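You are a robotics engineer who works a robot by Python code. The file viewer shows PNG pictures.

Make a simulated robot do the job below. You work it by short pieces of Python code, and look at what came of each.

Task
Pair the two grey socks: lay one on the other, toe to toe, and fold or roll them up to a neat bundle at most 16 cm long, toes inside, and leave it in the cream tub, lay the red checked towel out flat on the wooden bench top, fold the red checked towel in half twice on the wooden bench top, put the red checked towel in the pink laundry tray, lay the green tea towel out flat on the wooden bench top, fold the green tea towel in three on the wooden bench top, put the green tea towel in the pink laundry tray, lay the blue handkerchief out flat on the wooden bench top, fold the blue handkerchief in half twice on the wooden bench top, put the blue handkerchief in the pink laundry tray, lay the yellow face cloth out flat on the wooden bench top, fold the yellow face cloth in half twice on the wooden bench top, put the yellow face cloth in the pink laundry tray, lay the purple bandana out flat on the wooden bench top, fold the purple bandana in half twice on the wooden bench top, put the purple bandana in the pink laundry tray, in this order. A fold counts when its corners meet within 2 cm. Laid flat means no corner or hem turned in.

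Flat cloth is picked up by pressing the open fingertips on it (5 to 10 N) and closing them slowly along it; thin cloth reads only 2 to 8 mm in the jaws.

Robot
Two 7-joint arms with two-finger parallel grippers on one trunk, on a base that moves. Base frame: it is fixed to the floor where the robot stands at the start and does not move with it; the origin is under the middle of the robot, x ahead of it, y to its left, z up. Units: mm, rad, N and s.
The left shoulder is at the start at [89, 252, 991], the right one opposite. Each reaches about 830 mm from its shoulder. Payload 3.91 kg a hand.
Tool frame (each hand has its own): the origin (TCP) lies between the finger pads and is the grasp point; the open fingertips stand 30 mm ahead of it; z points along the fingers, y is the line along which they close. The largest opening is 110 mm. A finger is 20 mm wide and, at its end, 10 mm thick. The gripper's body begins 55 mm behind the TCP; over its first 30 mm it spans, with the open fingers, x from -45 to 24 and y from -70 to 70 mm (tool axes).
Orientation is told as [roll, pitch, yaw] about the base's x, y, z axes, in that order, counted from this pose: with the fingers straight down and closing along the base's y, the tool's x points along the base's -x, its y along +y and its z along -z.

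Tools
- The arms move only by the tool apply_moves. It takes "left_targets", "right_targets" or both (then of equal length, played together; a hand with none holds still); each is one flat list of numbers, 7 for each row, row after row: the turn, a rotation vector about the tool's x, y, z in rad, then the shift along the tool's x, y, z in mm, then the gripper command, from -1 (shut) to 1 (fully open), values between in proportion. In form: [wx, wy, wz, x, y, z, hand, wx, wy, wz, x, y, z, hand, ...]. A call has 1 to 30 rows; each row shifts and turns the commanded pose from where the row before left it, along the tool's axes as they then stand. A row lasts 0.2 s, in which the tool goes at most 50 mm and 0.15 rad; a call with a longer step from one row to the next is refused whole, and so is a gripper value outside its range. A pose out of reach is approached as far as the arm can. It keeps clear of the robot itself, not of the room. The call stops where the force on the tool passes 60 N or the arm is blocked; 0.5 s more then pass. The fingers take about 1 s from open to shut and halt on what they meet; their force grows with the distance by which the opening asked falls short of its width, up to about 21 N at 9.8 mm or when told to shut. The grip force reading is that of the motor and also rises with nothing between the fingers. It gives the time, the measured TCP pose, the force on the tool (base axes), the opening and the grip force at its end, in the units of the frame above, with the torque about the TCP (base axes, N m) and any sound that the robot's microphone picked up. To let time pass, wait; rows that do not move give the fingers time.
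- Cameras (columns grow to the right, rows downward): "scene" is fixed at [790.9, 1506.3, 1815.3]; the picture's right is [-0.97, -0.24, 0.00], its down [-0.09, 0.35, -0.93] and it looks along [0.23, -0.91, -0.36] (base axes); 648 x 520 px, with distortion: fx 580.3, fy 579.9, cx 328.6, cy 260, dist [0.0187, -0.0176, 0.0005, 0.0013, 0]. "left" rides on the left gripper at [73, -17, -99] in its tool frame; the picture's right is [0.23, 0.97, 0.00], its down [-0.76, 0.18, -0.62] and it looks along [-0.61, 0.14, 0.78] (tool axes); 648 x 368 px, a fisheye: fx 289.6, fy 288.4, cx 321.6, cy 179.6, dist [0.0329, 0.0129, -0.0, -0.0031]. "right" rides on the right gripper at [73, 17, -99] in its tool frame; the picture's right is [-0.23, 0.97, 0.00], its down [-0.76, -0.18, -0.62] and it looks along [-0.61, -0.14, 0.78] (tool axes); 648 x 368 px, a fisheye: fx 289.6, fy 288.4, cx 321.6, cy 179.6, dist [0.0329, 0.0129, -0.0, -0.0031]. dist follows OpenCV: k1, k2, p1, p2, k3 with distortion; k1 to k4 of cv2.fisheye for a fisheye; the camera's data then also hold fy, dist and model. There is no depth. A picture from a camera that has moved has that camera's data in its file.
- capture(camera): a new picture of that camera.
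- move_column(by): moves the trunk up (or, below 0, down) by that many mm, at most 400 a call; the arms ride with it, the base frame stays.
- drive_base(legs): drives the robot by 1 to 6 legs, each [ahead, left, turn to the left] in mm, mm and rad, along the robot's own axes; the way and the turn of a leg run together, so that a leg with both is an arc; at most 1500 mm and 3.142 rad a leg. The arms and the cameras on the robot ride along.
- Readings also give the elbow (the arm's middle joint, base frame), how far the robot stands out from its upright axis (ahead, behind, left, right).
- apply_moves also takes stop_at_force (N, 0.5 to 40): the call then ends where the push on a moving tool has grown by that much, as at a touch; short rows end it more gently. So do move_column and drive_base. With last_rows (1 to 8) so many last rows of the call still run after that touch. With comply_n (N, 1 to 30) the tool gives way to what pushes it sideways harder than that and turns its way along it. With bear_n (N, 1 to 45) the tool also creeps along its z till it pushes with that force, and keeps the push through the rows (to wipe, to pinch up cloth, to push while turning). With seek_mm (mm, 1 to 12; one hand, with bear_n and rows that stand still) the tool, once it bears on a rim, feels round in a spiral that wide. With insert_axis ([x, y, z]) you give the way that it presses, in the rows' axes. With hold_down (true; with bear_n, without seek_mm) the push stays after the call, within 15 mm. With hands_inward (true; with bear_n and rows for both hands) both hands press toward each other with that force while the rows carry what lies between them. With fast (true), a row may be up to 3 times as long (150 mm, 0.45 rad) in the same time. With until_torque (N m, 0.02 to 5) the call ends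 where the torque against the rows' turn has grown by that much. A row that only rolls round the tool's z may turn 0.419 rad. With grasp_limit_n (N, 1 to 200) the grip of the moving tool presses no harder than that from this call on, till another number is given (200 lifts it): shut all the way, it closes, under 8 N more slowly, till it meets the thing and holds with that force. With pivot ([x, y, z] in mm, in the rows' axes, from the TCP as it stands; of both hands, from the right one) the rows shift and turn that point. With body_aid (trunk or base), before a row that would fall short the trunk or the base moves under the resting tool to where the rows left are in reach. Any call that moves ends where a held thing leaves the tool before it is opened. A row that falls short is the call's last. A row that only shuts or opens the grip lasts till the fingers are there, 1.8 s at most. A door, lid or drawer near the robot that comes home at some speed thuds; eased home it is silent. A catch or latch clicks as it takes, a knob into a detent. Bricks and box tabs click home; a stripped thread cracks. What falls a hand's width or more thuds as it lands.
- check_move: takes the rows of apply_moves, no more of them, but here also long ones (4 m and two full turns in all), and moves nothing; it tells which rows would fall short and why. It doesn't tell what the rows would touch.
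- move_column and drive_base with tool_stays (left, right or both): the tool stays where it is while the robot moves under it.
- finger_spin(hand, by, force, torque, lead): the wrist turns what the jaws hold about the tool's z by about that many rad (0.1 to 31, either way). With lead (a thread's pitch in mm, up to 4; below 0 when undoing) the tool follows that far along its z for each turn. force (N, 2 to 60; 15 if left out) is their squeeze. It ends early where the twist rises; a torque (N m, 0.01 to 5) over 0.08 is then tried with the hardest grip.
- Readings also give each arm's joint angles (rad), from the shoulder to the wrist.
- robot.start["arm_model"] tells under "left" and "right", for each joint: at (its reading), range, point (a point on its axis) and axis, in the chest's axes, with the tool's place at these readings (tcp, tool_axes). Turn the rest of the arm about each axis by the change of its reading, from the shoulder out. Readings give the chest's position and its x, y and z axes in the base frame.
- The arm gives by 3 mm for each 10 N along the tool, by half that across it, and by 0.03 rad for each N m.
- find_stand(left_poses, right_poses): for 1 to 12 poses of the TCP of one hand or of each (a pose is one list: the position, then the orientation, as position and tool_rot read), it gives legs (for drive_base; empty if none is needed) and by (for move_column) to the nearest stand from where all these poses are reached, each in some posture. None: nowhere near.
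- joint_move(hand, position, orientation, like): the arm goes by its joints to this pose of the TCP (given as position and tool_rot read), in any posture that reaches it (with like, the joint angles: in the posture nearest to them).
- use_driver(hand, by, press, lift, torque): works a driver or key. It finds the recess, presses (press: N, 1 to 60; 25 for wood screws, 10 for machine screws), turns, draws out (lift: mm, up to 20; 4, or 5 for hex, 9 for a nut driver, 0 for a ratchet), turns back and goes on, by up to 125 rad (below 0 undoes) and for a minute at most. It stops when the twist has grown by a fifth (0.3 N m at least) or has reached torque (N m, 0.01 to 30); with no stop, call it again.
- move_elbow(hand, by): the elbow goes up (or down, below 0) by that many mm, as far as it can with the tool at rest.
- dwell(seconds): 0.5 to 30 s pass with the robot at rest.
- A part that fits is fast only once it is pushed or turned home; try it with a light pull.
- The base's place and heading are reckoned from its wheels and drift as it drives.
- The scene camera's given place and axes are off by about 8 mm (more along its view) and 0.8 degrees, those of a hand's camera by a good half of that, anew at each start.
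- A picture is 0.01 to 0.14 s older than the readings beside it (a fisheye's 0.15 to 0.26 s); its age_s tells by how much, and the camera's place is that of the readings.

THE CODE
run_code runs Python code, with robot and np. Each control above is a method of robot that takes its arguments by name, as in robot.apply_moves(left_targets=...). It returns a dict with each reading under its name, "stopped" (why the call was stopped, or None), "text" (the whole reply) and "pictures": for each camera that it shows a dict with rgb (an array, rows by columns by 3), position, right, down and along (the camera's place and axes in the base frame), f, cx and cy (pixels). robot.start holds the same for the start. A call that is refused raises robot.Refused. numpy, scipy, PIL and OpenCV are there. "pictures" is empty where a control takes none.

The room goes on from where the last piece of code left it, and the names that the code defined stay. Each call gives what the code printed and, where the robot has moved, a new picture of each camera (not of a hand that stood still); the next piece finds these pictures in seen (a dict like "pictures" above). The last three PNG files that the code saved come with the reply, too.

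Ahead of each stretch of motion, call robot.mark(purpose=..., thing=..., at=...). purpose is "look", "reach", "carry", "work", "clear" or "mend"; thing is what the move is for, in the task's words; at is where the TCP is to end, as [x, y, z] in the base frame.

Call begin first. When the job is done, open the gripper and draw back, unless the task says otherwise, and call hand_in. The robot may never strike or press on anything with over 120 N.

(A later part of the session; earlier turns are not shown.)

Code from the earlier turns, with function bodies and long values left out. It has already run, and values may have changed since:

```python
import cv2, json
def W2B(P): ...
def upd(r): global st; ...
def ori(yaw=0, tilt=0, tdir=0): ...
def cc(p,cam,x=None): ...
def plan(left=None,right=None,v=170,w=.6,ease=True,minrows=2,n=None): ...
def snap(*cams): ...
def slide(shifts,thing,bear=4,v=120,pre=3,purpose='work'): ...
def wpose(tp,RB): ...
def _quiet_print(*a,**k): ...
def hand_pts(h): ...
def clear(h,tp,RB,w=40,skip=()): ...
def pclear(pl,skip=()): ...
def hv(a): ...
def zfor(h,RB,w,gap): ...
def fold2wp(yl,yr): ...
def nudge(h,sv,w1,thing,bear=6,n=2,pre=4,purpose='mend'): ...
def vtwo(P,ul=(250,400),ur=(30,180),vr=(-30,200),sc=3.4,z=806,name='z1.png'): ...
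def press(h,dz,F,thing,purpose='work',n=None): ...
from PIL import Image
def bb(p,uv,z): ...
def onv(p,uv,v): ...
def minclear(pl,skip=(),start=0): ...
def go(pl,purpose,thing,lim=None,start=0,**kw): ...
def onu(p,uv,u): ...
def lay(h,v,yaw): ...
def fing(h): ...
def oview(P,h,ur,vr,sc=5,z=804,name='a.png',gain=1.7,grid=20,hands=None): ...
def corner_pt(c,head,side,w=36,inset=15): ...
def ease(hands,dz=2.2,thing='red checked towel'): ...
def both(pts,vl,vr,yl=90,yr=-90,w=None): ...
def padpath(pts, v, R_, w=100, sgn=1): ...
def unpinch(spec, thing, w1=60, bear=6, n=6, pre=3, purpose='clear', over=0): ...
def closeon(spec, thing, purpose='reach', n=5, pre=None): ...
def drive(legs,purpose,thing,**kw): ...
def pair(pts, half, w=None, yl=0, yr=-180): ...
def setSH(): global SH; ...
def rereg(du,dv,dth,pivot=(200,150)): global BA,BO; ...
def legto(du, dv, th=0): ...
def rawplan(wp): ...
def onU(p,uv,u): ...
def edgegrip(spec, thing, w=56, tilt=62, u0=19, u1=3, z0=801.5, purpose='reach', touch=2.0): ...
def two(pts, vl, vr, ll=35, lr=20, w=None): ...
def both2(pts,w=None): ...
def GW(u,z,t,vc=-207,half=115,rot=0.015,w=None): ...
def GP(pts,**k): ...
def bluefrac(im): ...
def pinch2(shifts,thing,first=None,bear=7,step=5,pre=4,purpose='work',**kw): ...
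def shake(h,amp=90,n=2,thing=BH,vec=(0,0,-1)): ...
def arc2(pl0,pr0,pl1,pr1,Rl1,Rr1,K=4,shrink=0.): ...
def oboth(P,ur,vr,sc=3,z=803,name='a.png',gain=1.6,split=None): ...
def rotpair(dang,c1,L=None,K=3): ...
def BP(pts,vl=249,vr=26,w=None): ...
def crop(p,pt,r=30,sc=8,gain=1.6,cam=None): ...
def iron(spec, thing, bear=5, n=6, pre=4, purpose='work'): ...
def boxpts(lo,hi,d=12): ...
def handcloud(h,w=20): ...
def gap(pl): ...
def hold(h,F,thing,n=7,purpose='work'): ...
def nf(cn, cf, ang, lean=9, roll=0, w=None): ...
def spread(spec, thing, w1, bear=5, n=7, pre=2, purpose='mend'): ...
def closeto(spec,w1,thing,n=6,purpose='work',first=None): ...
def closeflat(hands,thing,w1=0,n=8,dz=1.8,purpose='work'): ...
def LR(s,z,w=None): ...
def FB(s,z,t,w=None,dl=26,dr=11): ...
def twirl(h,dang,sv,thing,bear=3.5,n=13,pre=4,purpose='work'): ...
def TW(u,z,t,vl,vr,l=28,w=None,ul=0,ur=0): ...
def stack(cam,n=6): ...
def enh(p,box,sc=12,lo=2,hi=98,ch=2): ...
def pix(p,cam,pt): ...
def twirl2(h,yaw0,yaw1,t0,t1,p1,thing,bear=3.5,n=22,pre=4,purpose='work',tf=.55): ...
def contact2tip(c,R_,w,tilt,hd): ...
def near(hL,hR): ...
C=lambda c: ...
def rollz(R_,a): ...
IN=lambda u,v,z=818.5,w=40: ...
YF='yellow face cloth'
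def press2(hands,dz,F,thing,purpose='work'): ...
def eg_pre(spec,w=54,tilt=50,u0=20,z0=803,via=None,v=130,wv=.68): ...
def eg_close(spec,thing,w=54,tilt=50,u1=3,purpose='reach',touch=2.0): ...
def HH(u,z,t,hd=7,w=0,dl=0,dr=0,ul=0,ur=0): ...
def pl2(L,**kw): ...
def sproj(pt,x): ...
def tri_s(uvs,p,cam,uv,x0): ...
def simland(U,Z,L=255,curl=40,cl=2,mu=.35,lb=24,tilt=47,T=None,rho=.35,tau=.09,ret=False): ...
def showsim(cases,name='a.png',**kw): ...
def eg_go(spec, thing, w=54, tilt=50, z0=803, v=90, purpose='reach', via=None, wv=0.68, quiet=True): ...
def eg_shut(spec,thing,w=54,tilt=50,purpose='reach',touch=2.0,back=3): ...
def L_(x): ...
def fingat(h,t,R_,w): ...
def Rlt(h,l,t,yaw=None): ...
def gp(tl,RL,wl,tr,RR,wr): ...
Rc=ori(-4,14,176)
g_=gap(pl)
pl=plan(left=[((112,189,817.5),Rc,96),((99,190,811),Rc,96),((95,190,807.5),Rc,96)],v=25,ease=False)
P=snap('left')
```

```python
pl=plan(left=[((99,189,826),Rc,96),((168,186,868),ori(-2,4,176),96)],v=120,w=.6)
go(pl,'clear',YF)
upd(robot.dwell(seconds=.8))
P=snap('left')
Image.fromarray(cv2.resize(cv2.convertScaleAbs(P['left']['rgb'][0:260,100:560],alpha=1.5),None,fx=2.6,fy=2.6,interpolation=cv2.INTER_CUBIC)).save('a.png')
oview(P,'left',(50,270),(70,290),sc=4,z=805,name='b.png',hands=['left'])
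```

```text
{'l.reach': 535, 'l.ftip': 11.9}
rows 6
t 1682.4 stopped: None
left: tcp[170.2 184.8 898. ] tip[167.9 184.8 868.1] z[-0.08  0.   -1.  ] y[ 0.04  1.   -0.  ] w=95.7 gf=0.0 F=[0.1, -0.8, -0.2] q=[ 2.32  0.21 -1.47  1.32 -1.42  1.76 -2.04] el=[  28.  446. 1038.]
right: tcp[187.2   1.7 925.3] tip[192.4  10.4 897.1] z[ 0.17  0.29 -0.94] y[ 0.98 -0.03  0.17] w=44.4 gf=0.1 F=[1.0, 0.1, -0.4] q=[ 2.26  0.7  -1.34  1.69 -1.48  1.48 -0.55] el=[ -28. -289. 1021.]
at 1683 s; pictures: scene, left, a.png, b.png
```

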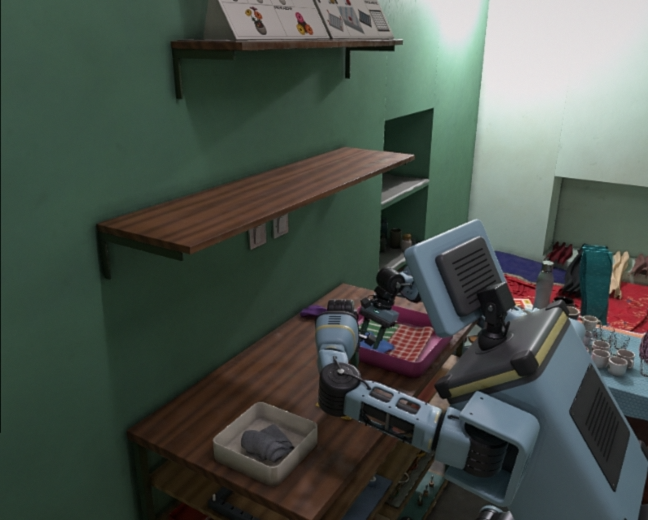

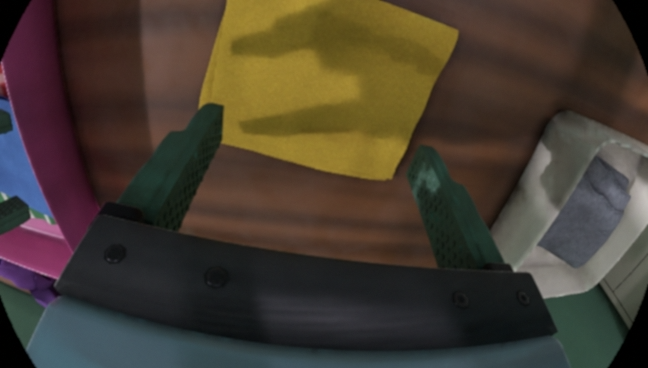

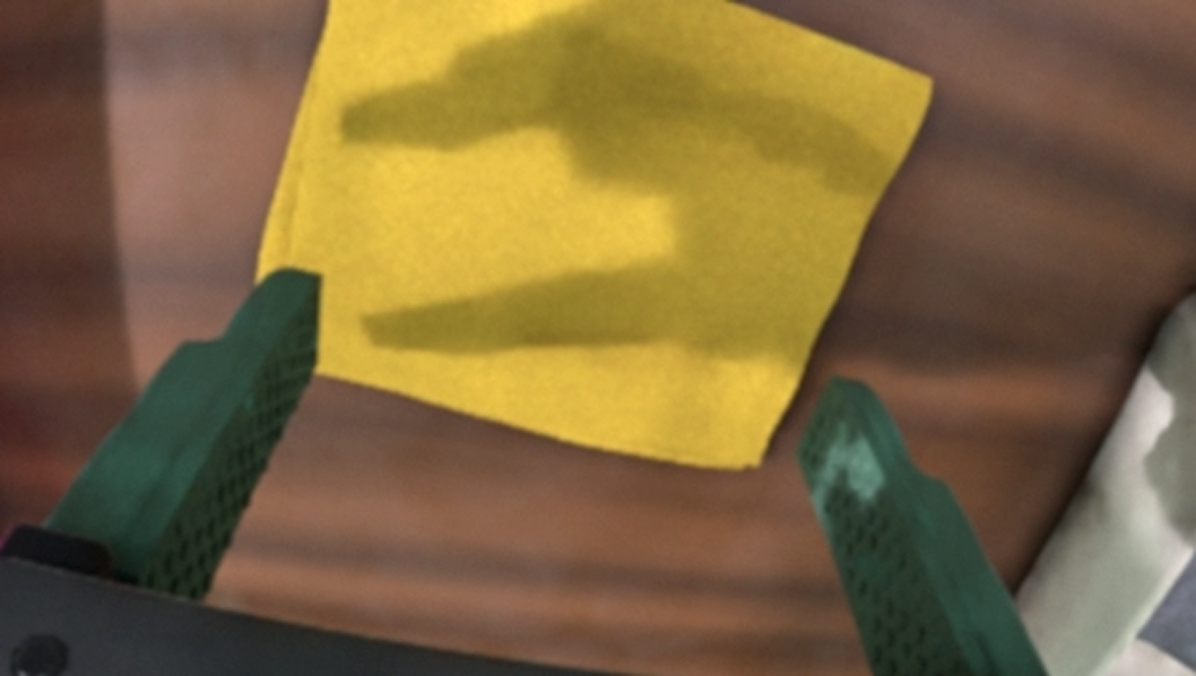

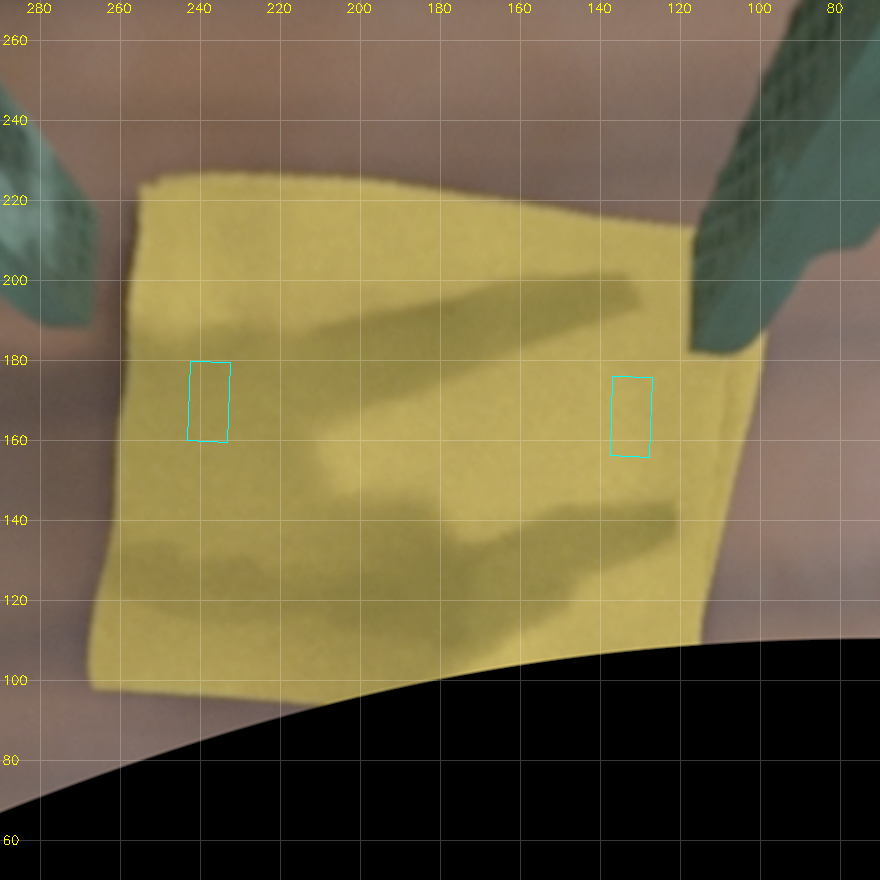

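```python
pl=plan(left=[((165,190,858),ori(-4,0,0),66)],v=60,w=.6)
go(pl,'reach',YF)
p=stack('left',5);p['rgb']=p['rgb'].astype(np.uint8);P={'left':p}
Image.fromarray(cv2.resize(cv2.convertScaleAbs(P['left']['rgb'][0:230,140:520],alpha=1.5),None,fx=3,fy=3,interpolation=cv2.INTER_CUBIC)).save('a.png')
oview(P,'left',(50,270),(70,290),sc=4,z=805,name='b.png',hands=['left'])
```

```text
{'l.reach': 531, 'l.ftip': 57.0}
rows 3
t 1684.2 stopped: None
left: tcp[164.6 191.4 887.6] tip[164.7 191.5 857.6] z[ 0.  0. -1.] y[0.07 1.   0.  ] w=65.9 gf=0.1 F=[-0.9, 0.3, -0.5] q=[ 2.31  0.26 -1.5   1.44 -1.48  1.69 -2.03] el=[  22.  463. 1040.]
right: tcp[187.2   1.7 925. ] tip[192.4  10.5 896.8] z[ 0.17  0.29 -0.94] y[ 0.98 -0.03  0.17] w=44.4 gf=0.0 F=[-0.7, 0.7, -0.6] q=[ 2.26  0.7  -1.34  1.69 -1.48  1.48 -0.55] el=[ -27. -289. 1020.]
at 1684 s; pictures: scene, left, a.png, b.png
```

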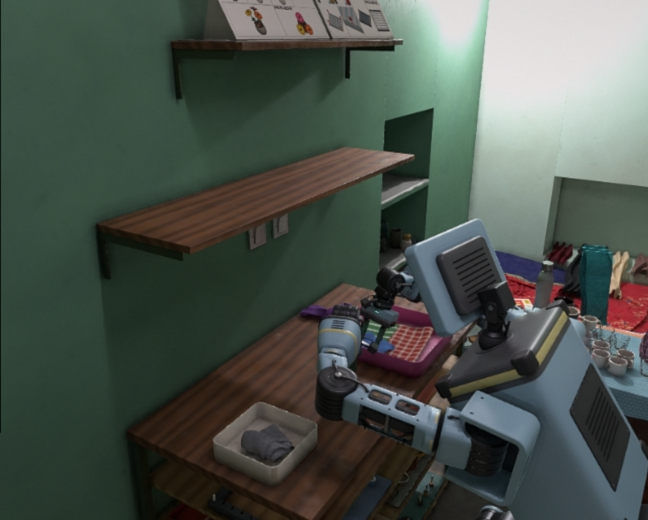

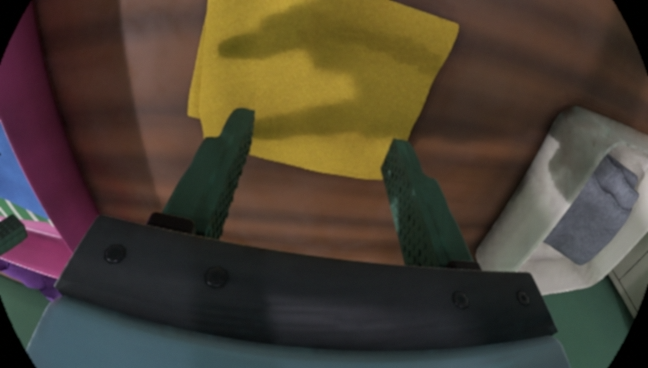

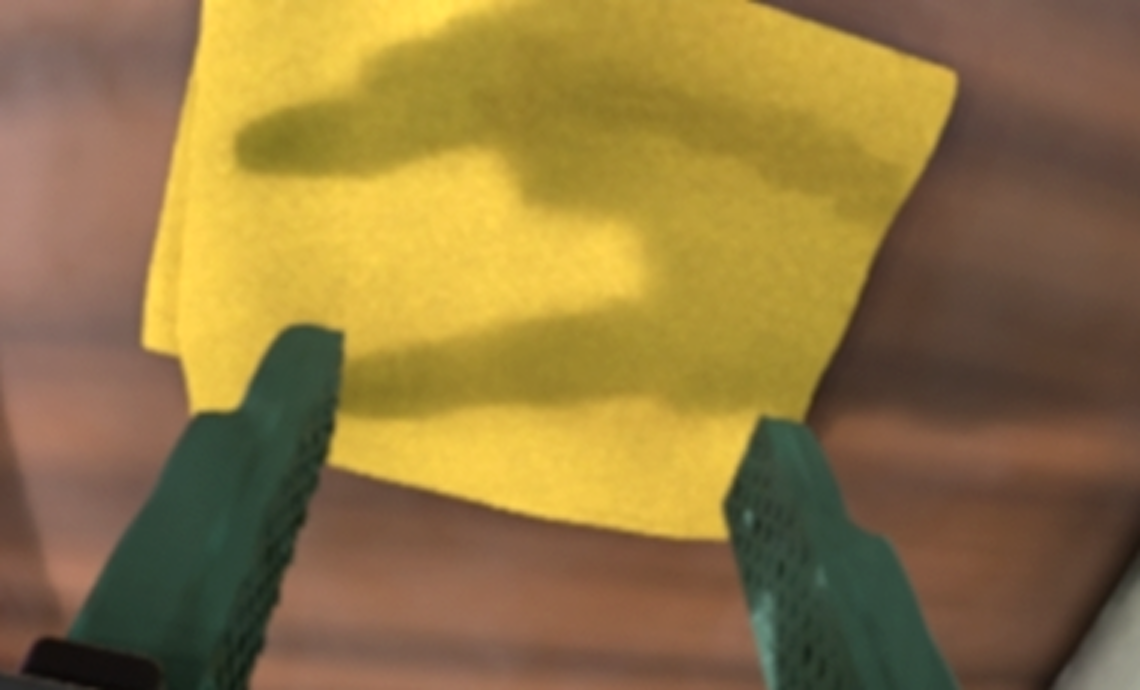

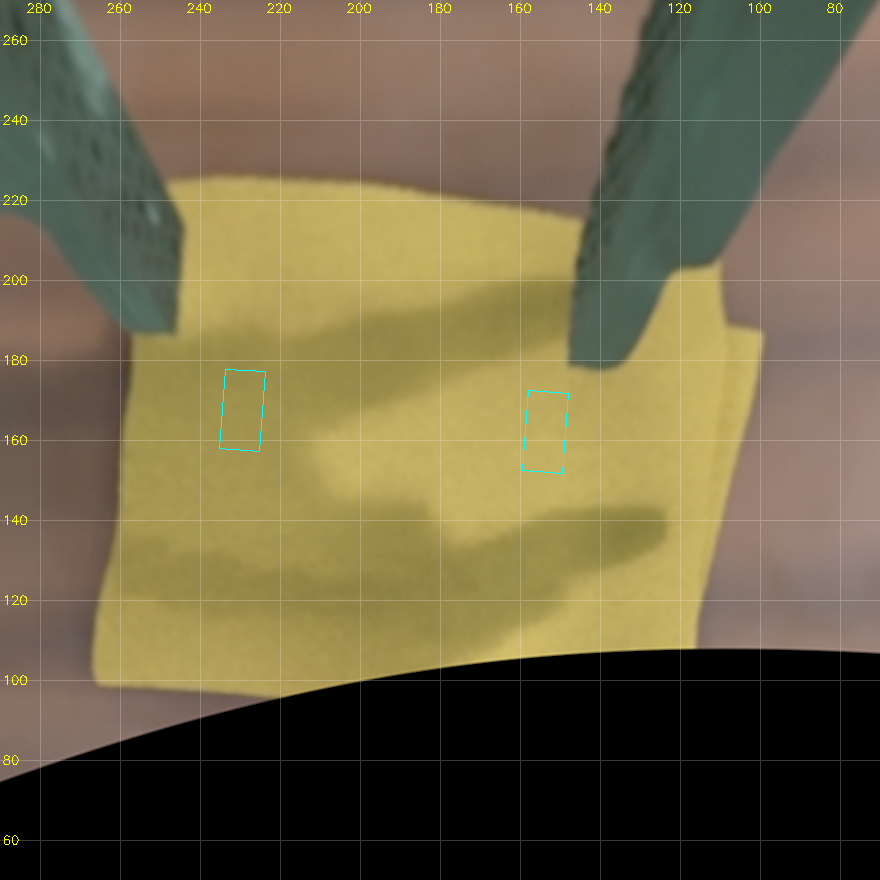

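```python
Rp=ori(82,0,0)
pl=plan(left=[((128,165,856),ori(40,0,0),60),((102,142,836),Rp,56)],right=[((170,-10,905),None,44),((150,-30,915),ori(-90,26,50),44)],v=110,w=.7)
g_=gap(pl);print(g_);assert min(g_)>12
go(pl,'mend',YF)
p=stack('left',5);p['rgb']=p['rgb'].astype(np.uint8);P={'left':p}
Image.fromarray(cv2.resize(cv2.convertScaleAbs(P['left']['rgb'][0:230,120:500],alpha=1.5),None,fx=3,fy=3,interpolation=cv2.INTER_CUBIC)).save('a.png')
oview(P,'left',(50,270),(70,290),sc=4,z=805,name='b.png',hands=['left'])
```

```text
[65, 61, 53, 47, 40, 33, 26, 22, 28, 35, 43, 48, 50]
{'l.reach': 512, 'l.ftip': 35.0, 'r.reach': 464, 'r.trayL': 41}
rows 13
t 1687.3 stopped: None
left: tcp[104.8 140.7 865.8] tip[104.8 140.7 835.8] z[ 0.  0. -1.] y[-0.99  0.14 -0.  ] w=56.8 gf=0.0 F=[-0.1, 0.0, -0.3] q=[ 2.34  0.19 -1.56  1.61 -1.43  1.6  -0.29] el=[  25.  437. 1043.]
right: tcp[141.  -41.3 939.7] tip[149.3 -31.4 912.6] z[ 0.28  0.33 -0.9 ] y[ 0.96 -0.05  0.28] w=44.4 gf=0.0 F=[0.4, 0.8, -0.3] q=[ 2.28  0.92 -1.3   1.96 -1.48  1.41 -0.51] el=[ -77. -346. 1022.]
at 1687 s; pictures: scene, right, left, a.png, b.png
```

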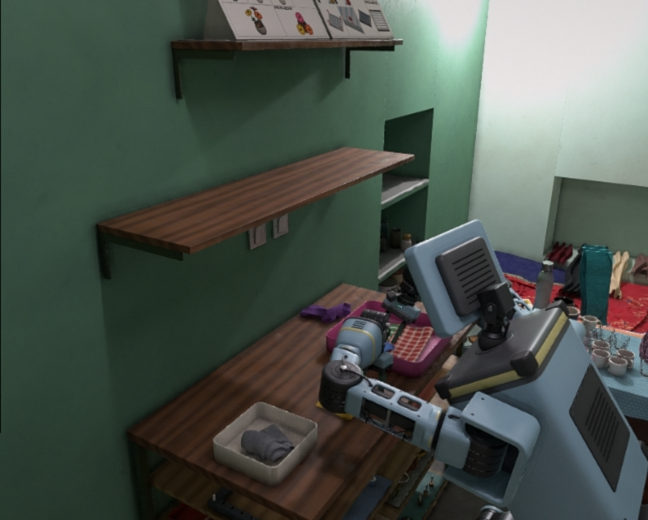

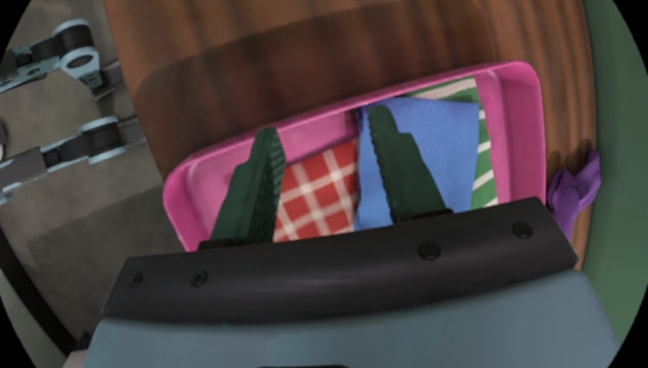

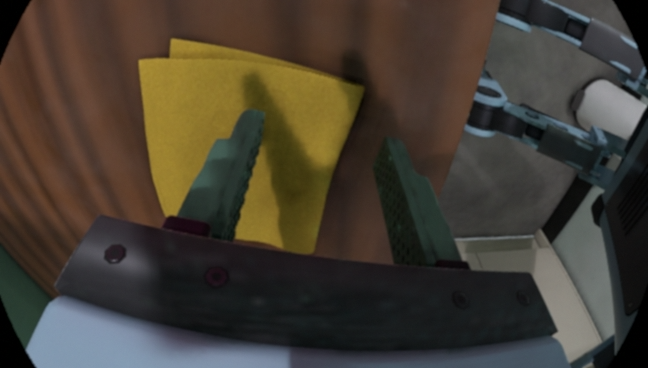

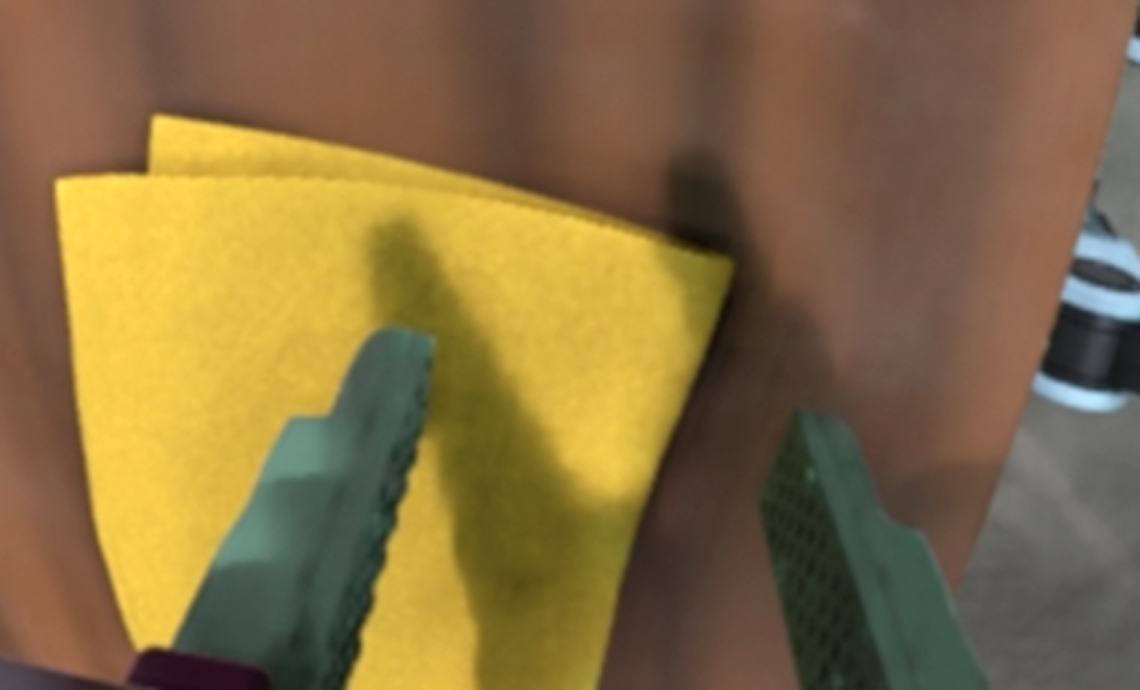

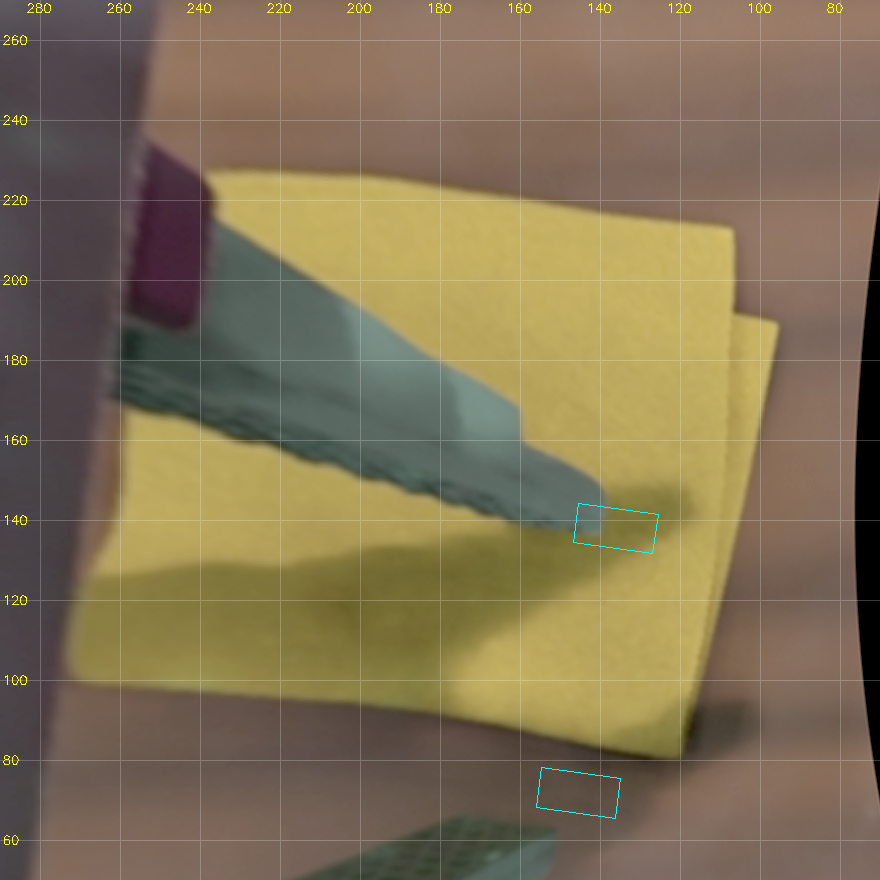

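```python
def lowc(R_,w=0):
    c=np.array([R_@np.array([sx*10,sy*(w/2+10),0]) for sx in(1,-1) for sy in(1,-1)]);return c[np.argmin(c[:,2])]
for lr,tr_ in((30,-20),(35,-15),(30,-10)):
    RR=Rlt('right',lr,tr_);tr=np.array([184,100,803.])-lowc(RR);best=[]
    for yl in(82,60,30):
        for ll in(5,12,20):
            for tl in(12,20,28):
                RL=Rlt('left',ll,tl,yl);tl_=np.array([128,132,805.])-lowc(RL)
                best.append((gp(tl_,RL,0,tr,RR,0),yl,ll,tl,clear('left',tl_,RL,0).get('bench',60)))
    print(lr,tr_,tr.round(1),clear('right',tr,RR,0),[b for b in best if b[0]>=14])
```

```text
30 -20 [176.3 108.7 811.1] {'bench': 34, 'trayL': 41, 'ftip': 2.0, 'reach': 547} [(21, 82, 12, 28, 44), (20, 82, 20, 20, 47), (34, 82, 20, 28, 36), (18, 60, 20, 28, 40), (21, 30, 20, 28, 41)]
35 -15 [175.8 108.2 811.1] {'bench': 34, 'trayL': 33, 'ftip': 2.0, 'reach': 525} [(19, 82, 12, 28, 44), (22, 82, 20, 20, 47), (32, 82, 20, 28, 36), (19, 60, 12, 20, 58), (23, 60, 12, 28, 46), (22, 60, 20, 12, 55), (22, 60, 20, 20, 48), (21, 60, 20, 28, 40), (16, 30, 20, 20, 50), (23, 30, 20, 28, 41)]
30 -10 [175.  108.7 809.7] {'bench': 47, 'trayL': 47, 'ftip': 2.0, 'reach': 514} [(14, 82, 12, 28, 44), (25, 82, 20, 28, 36), (19, 60, 12, 28, 46), (18, 60, 20, 20, 48), (17, 60, 20, 28, 40), (14, 30, 20, 28, 41)]
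at 1687 s; pictures: none, as the robot has not moved
```

```python
RR=Rlt('right',35,-15);RL=Rlt('left',13,25,60)
tr=np.array([184,98.5,803.])-lowc(RR);tl_=np.array([134,136,805.])-lowc(RL);print(tr,tl_)
pl=plan(left=[(tl_+[-14,12,22],RL,10),(tl_+[-2,0,10],RL,0),(tl_+[0,0,6],RL,0)],right=[((165,20,890),Rlt('right',30,0),20),(tr+[2,-10,25],RR,0),(tr+[0,0,6],RR,0)],v=120,w=.65)
g_=gap(pl);print(g_);assert min(g_)>12
go(pl,'mend',YF)
P=snap()
oview(P,'right',(50,250),(50,250),sc=4.4,z=803,name='a.png',hands=['left','right'])
Image.fromarray(np.hstack([cv2.resize(cv2.convertScaleAbs(P[h]['rgb'][0:230,x0:x0+300],alpha=1.4),None,fx=2.6,fy=2.6) for h,x0 in(('left',130),('right',150))])).save('b.png')
```

```text
[175.82526679 106.69152044 811.12851338] [146.72836919 139.56644196 810.02683892]
[50, 51, 46, 46, 62, 72, 58, 40, 30, 26, 17, 13]
{'l.reach': 478, 'l.bench': 56, 'l.ftip': 10.0, 'r.reach': 525, 'r.bench': 40, 'r.ftip': 8.0, 'r.trayL': 34}
rows 12
t 1690.0 stopped: None
left: tcp[131.1 146.5 841.9] tip[143.4 139.7 815.4] z[ 0.41 -0.23 -0.88] y[-0.74  0.48 -0.47] w=0.3 gf=16.7 F=[-0.1, 0.2, -0.8] q=[ 2.31  0.36 -1.65  1.92 -1.93  1.27 -0.51] el=[  14.  497. 1032.]
right: tcp[182.4  91.5 844. ] tip[176.1 108.8 820.3] z[-0.21  0.58 -0.79] y[ 0.97  0.   -0.25] w=0.0 gf=16.5 F=[-0.4, -0.8, 0.4] q=[ 2.04  0.5  -1.33  1.39 -1.16  1.37 -0.64] el=[   4. -233.  955.]
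at 1690 s; pictures: scene, right, left, a.png, b.png
```

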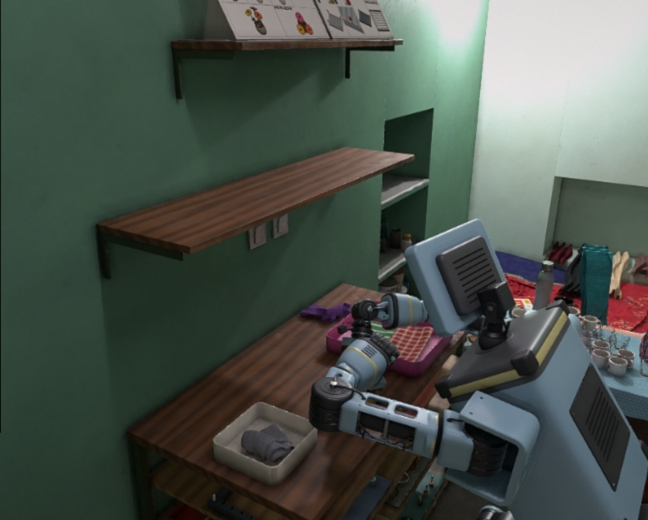

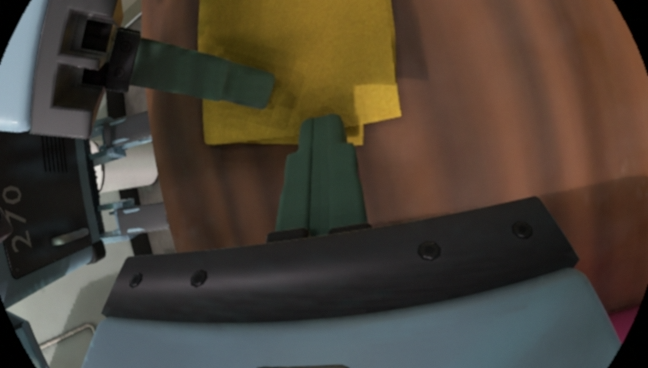

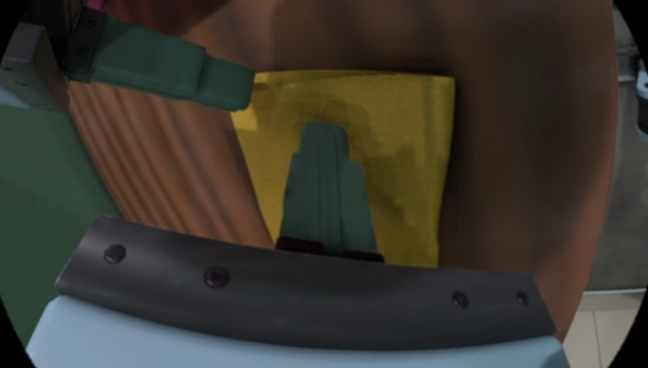

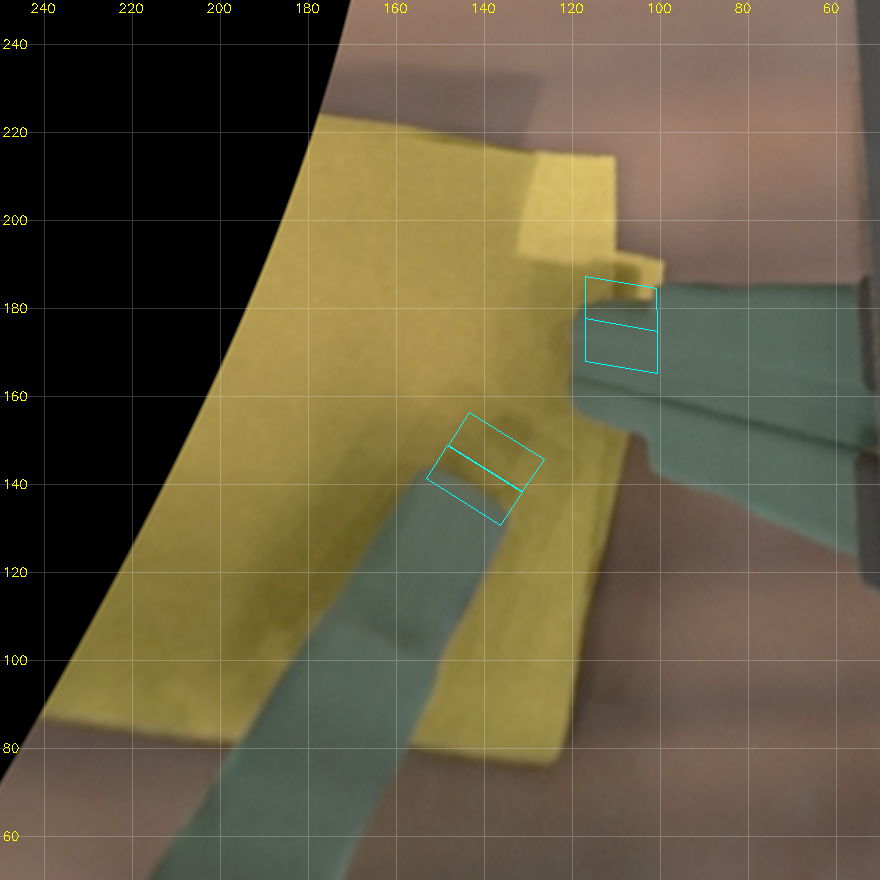

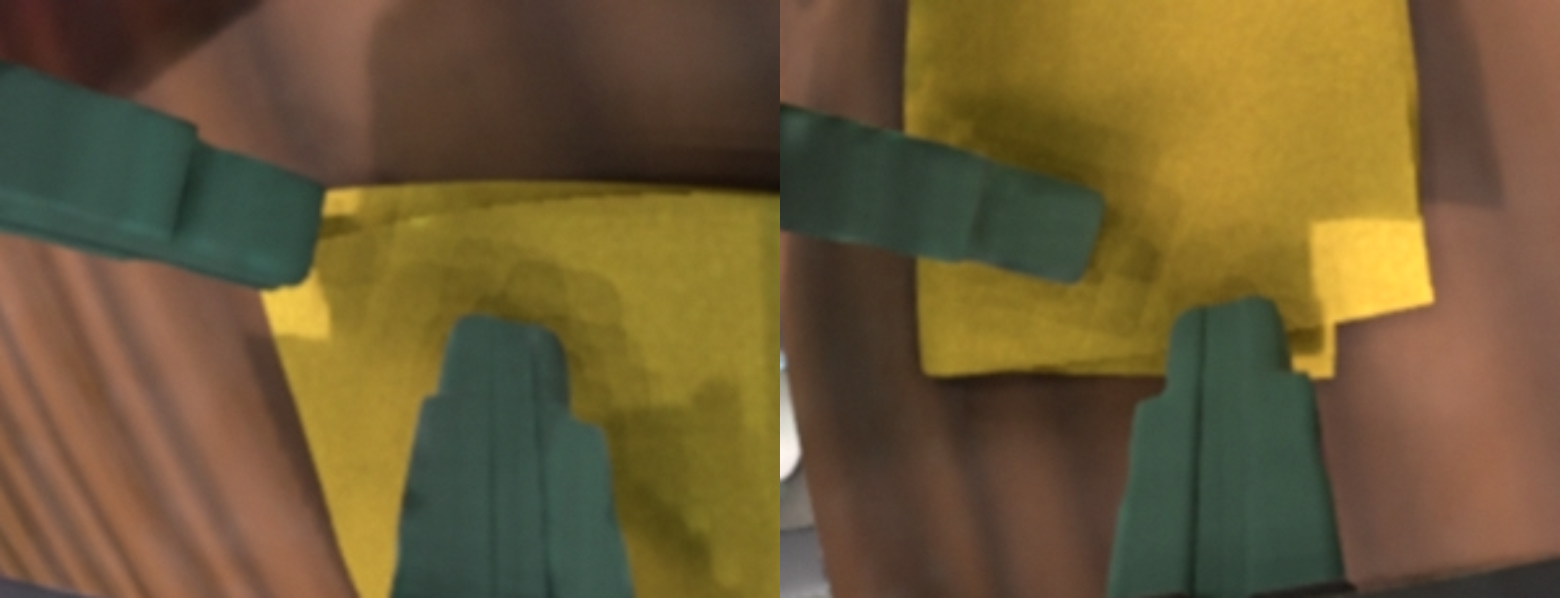

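```python
press('right',13,4,YF,purpose='mend',n=4)
press('left',10,1.5,YF,purpose='mend',n=3)
slide({'left':(-11,1,0)},YF,bear=1.5,v=25,pre=1,purpose='mend')
P=snap()
oview(P,'right',(50,250),(50,250),sc=4.4,z=803,name='a.png',hands=['left','right'])
Image.fromarray(np.hstack([cv2.resize(cv2.convertScaleAbs(P[h]['rgb'][0:230,x0:x0+300],alpha=1.4),None,fx=2.6,fy=2.6) for h,x0 in(('left',170),('right',150))])).save('b.png')
```

```text
t 1691.1 stopped: None
left: tcp[130.9 146.6 842.2] tip[143.2 139.8 815.7] z[ 0.41 -0.23 -0.88] y[-0.74  0.48 -0.47] w=0.3 gf=16.5 F=[0.1, 0.4, 0.0] q=[ 2.31  0.37 -1.65  1.92 -1.93  1.27 -0.51] el=[  14.  497. 1032.]
right: tcp[181.5  90.1 832.5] tip[175.2 107.4 808.8] z[-0.21  0.58 -0.79] y[ 0.97  0.01 -0.25] w=0.0 gf=16.6 F=[-0.7, -0.5, 4.6] q=[ 2.02  0.5  -1.34  1.4  -1.17  1.36 -0.65] el=[   2. -234.  951.]
t 1692.6 stopped: stopped in row 3 (left hand): the force on the tool changed by as much as was asked; the commanded pose now lies on the row's line, as far along as the tool got
left: tcp[131.  146.8 833.5] tip[143.2 139.9 807. ] z[ 0.41 -0.23 -0.88] y[-0.74  0.48 -0.47] w=0.3 gf=16.4 F=[0.3, -0.1, 1.3] q=[ 2.29  0.36 -1.66  1.92 -1.95  1.26 -0.5 ] el=[  17.  497. 1023.]
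right: tcp[181.4  90.1 832.7] tip[175.1 107.3 809. ] z[-0.21  0.58 -0.79] y[ 0.97  0.01 -0.25] w=0.0 gf=16.8 F=[0.0, 0.5, 1.0] q=[ 2.02  0.5  -1.34  1.4  -1.17  1.36 -0.65] el=[   2. -234.  951.]
t 1694.0 stopped: None
left: tcp[121.3 147.4 833.8] tip[133.7 140.5 807.3] z[ 0.41 -0.23 -0.88] y[-0.74  0.48 -0.47] w=0.3 gf=16.4 F=[1.5, -0.8, 4.7] q=[ 2.29  0.37 -1.66  1.96 -1.96  1.27 -0.47] el=[  15.  499. 1024.]
right: tcp[181.4  90.1 832.5] tip[175.1 107.3 808.8] z[-0.21  0.58 -0.79] y[ 0.97  0.01 -0.25] w=0.0 gf=16.0 F=[0.2, -0.4, 0.0] q=[ 2.02  0.5  -1.34  1.4  -1.17  1.36 -0.65] el=[   2. -234.  951.]
at 1694 s; pictures: scene, right, left, a.png, b.png
```

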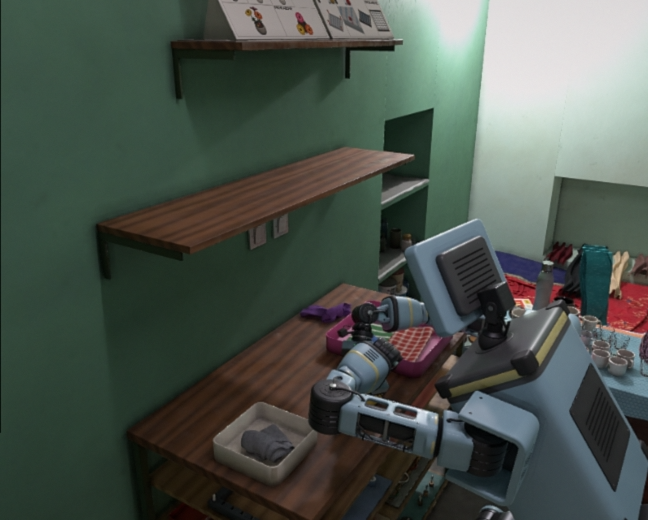

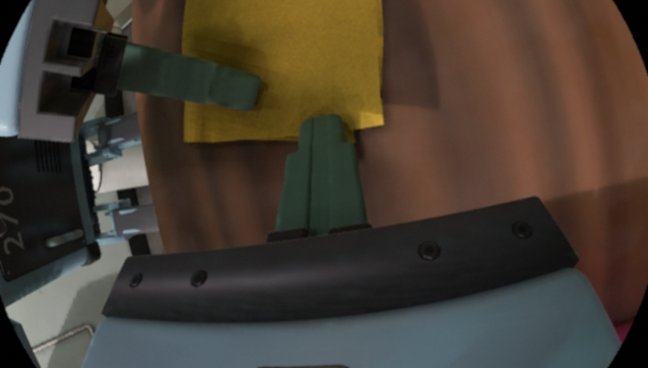

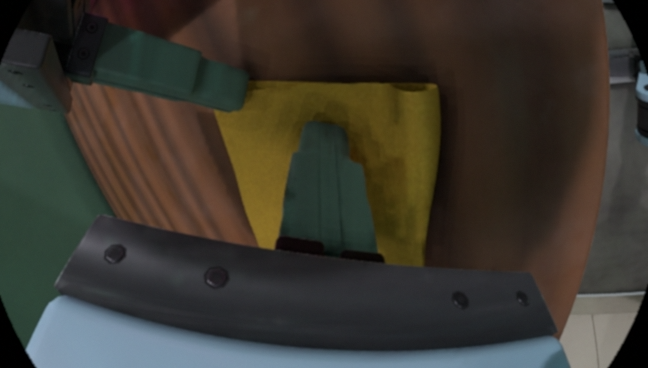

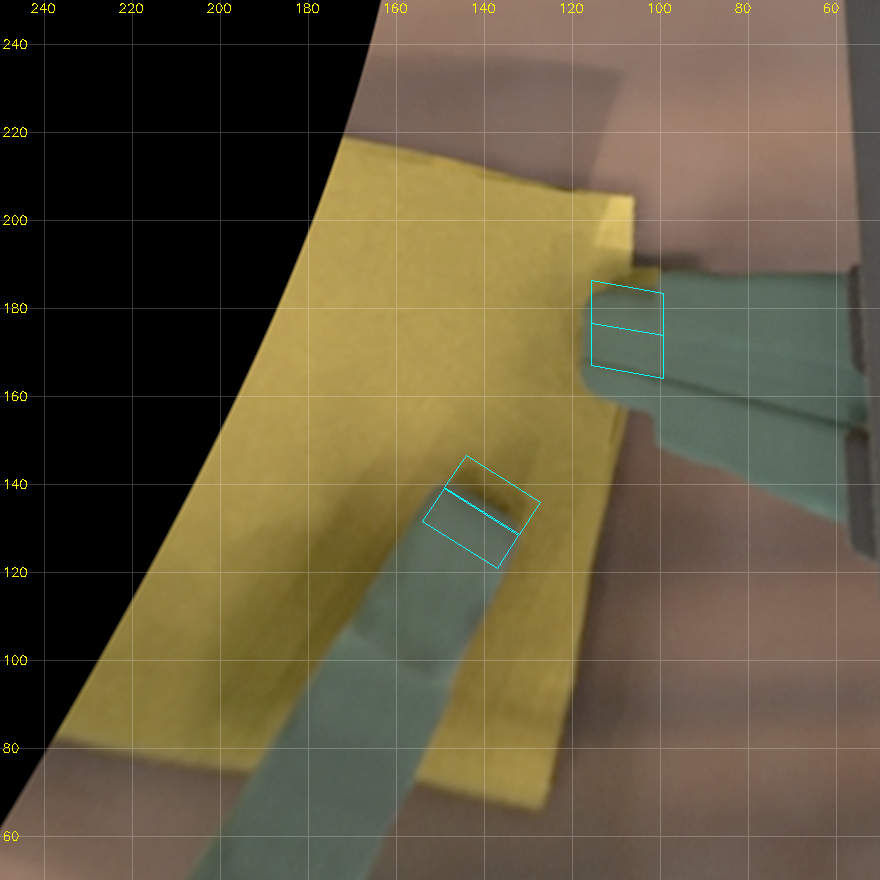

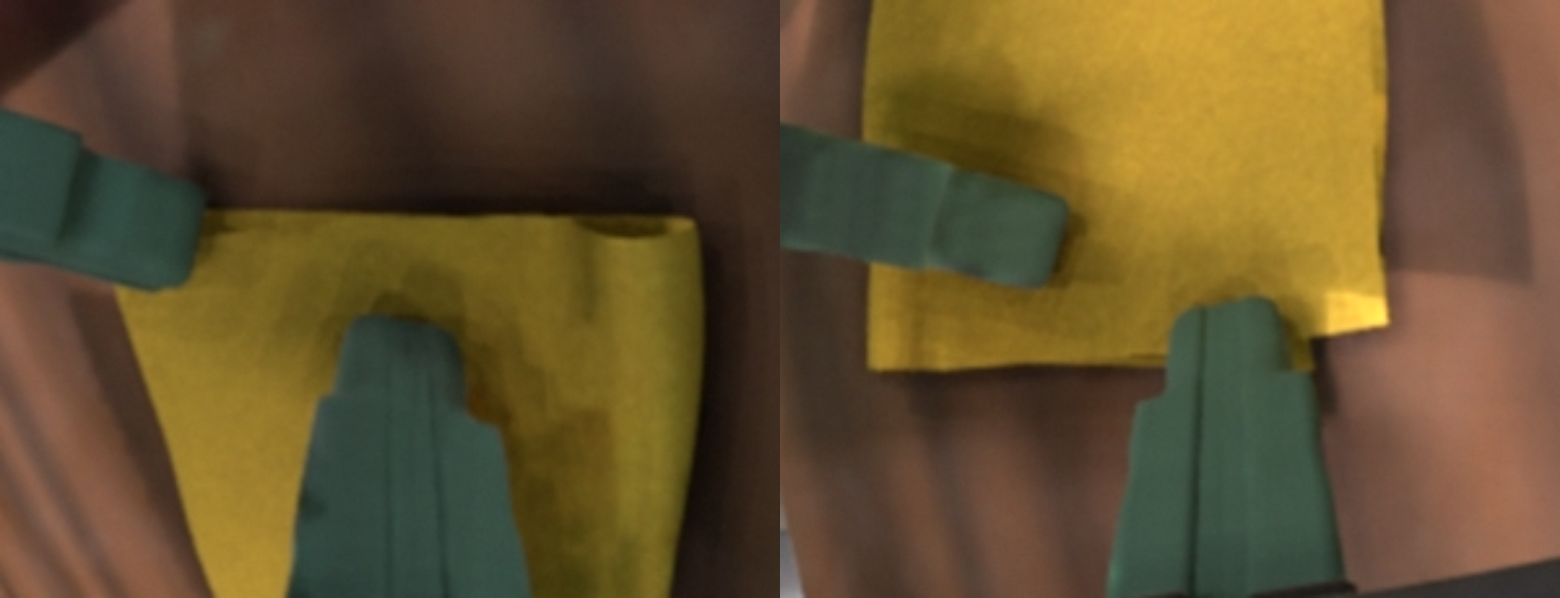

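```python
hold('right',5,YF,n=4,purpose='mend')
slide({'left':(-14,1,0)},YF,bear=1.5,v=25,pre=0,purpose='mend')
P=snap()
oview(P,'right',(50,250),(50,250),sc=4.4,z=803,name='a.png',hands=['left','right'])
Image.fromarray(np.hstack([cv2.resize(cv2.convertScaleAbs(P[h]['rgb'][0:230,x0:x0+300],alpha=1.4),None,fx=2.6,fy=2.6) for h,x0 in(('left',170),('right',150))])).save('b.png')
```

```text
t 1694.9 stopped: None
left: tcp[121.  147.4 833.8] tip[133.4 140.6 807.3] z[ 0.41 -0.23 -0.88] y[-0.74  0.48 -0.47] w=0.3 gf=15.9 F=[0.6, -0.4, 4.9] q=[ 2.29  0.37 -1.66  1.96 -1.96  1.27 -0.47] el=[  15.  499. 1024.]
right: tcp[182.4  92.1 831.8] tip[176.2 109.5 808.2] z[-0.21  0.58 -0.79] y[ 0.97  0.01 -0.25] w=0.0 gf=16.2 F=[0.1, -1.6, 4.5] q=[ 2.02  0.5  -1.34  1.4  -1.18  1.35 -0.65] el=[   2. -232.  949.]
t 1696.0 stopped: None
left: tcp[109.  147.  833.1] tip[121.5 140.2 806.7] z[ 0.42 -0.23 -0.88] y[-0.74  0.48 -0.47] w=0.3 gf=17.0 F=[1.2, -0.2, 6.0] q=[ 2.29  0.38 -1.66  2.01 -1.98  1.29 -0.43] el=[  15.  500. 1022.]
right: tcp[182.2  92.3 831.8] tip[175.9 109.7 808.2] z[-0.21  0.58 -0.79] y[ 0.97  0.01 -0.25] w=0.0 gf=16.8 F=[-0.5, -0.5, 5.1] q=[ 2.02  0.5  -1.34  1.4  -1.18  1.35 -0.65] el=[   2. -232.  949.]
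at 1696 s; pictures: scene, left, a.png, b.png
```

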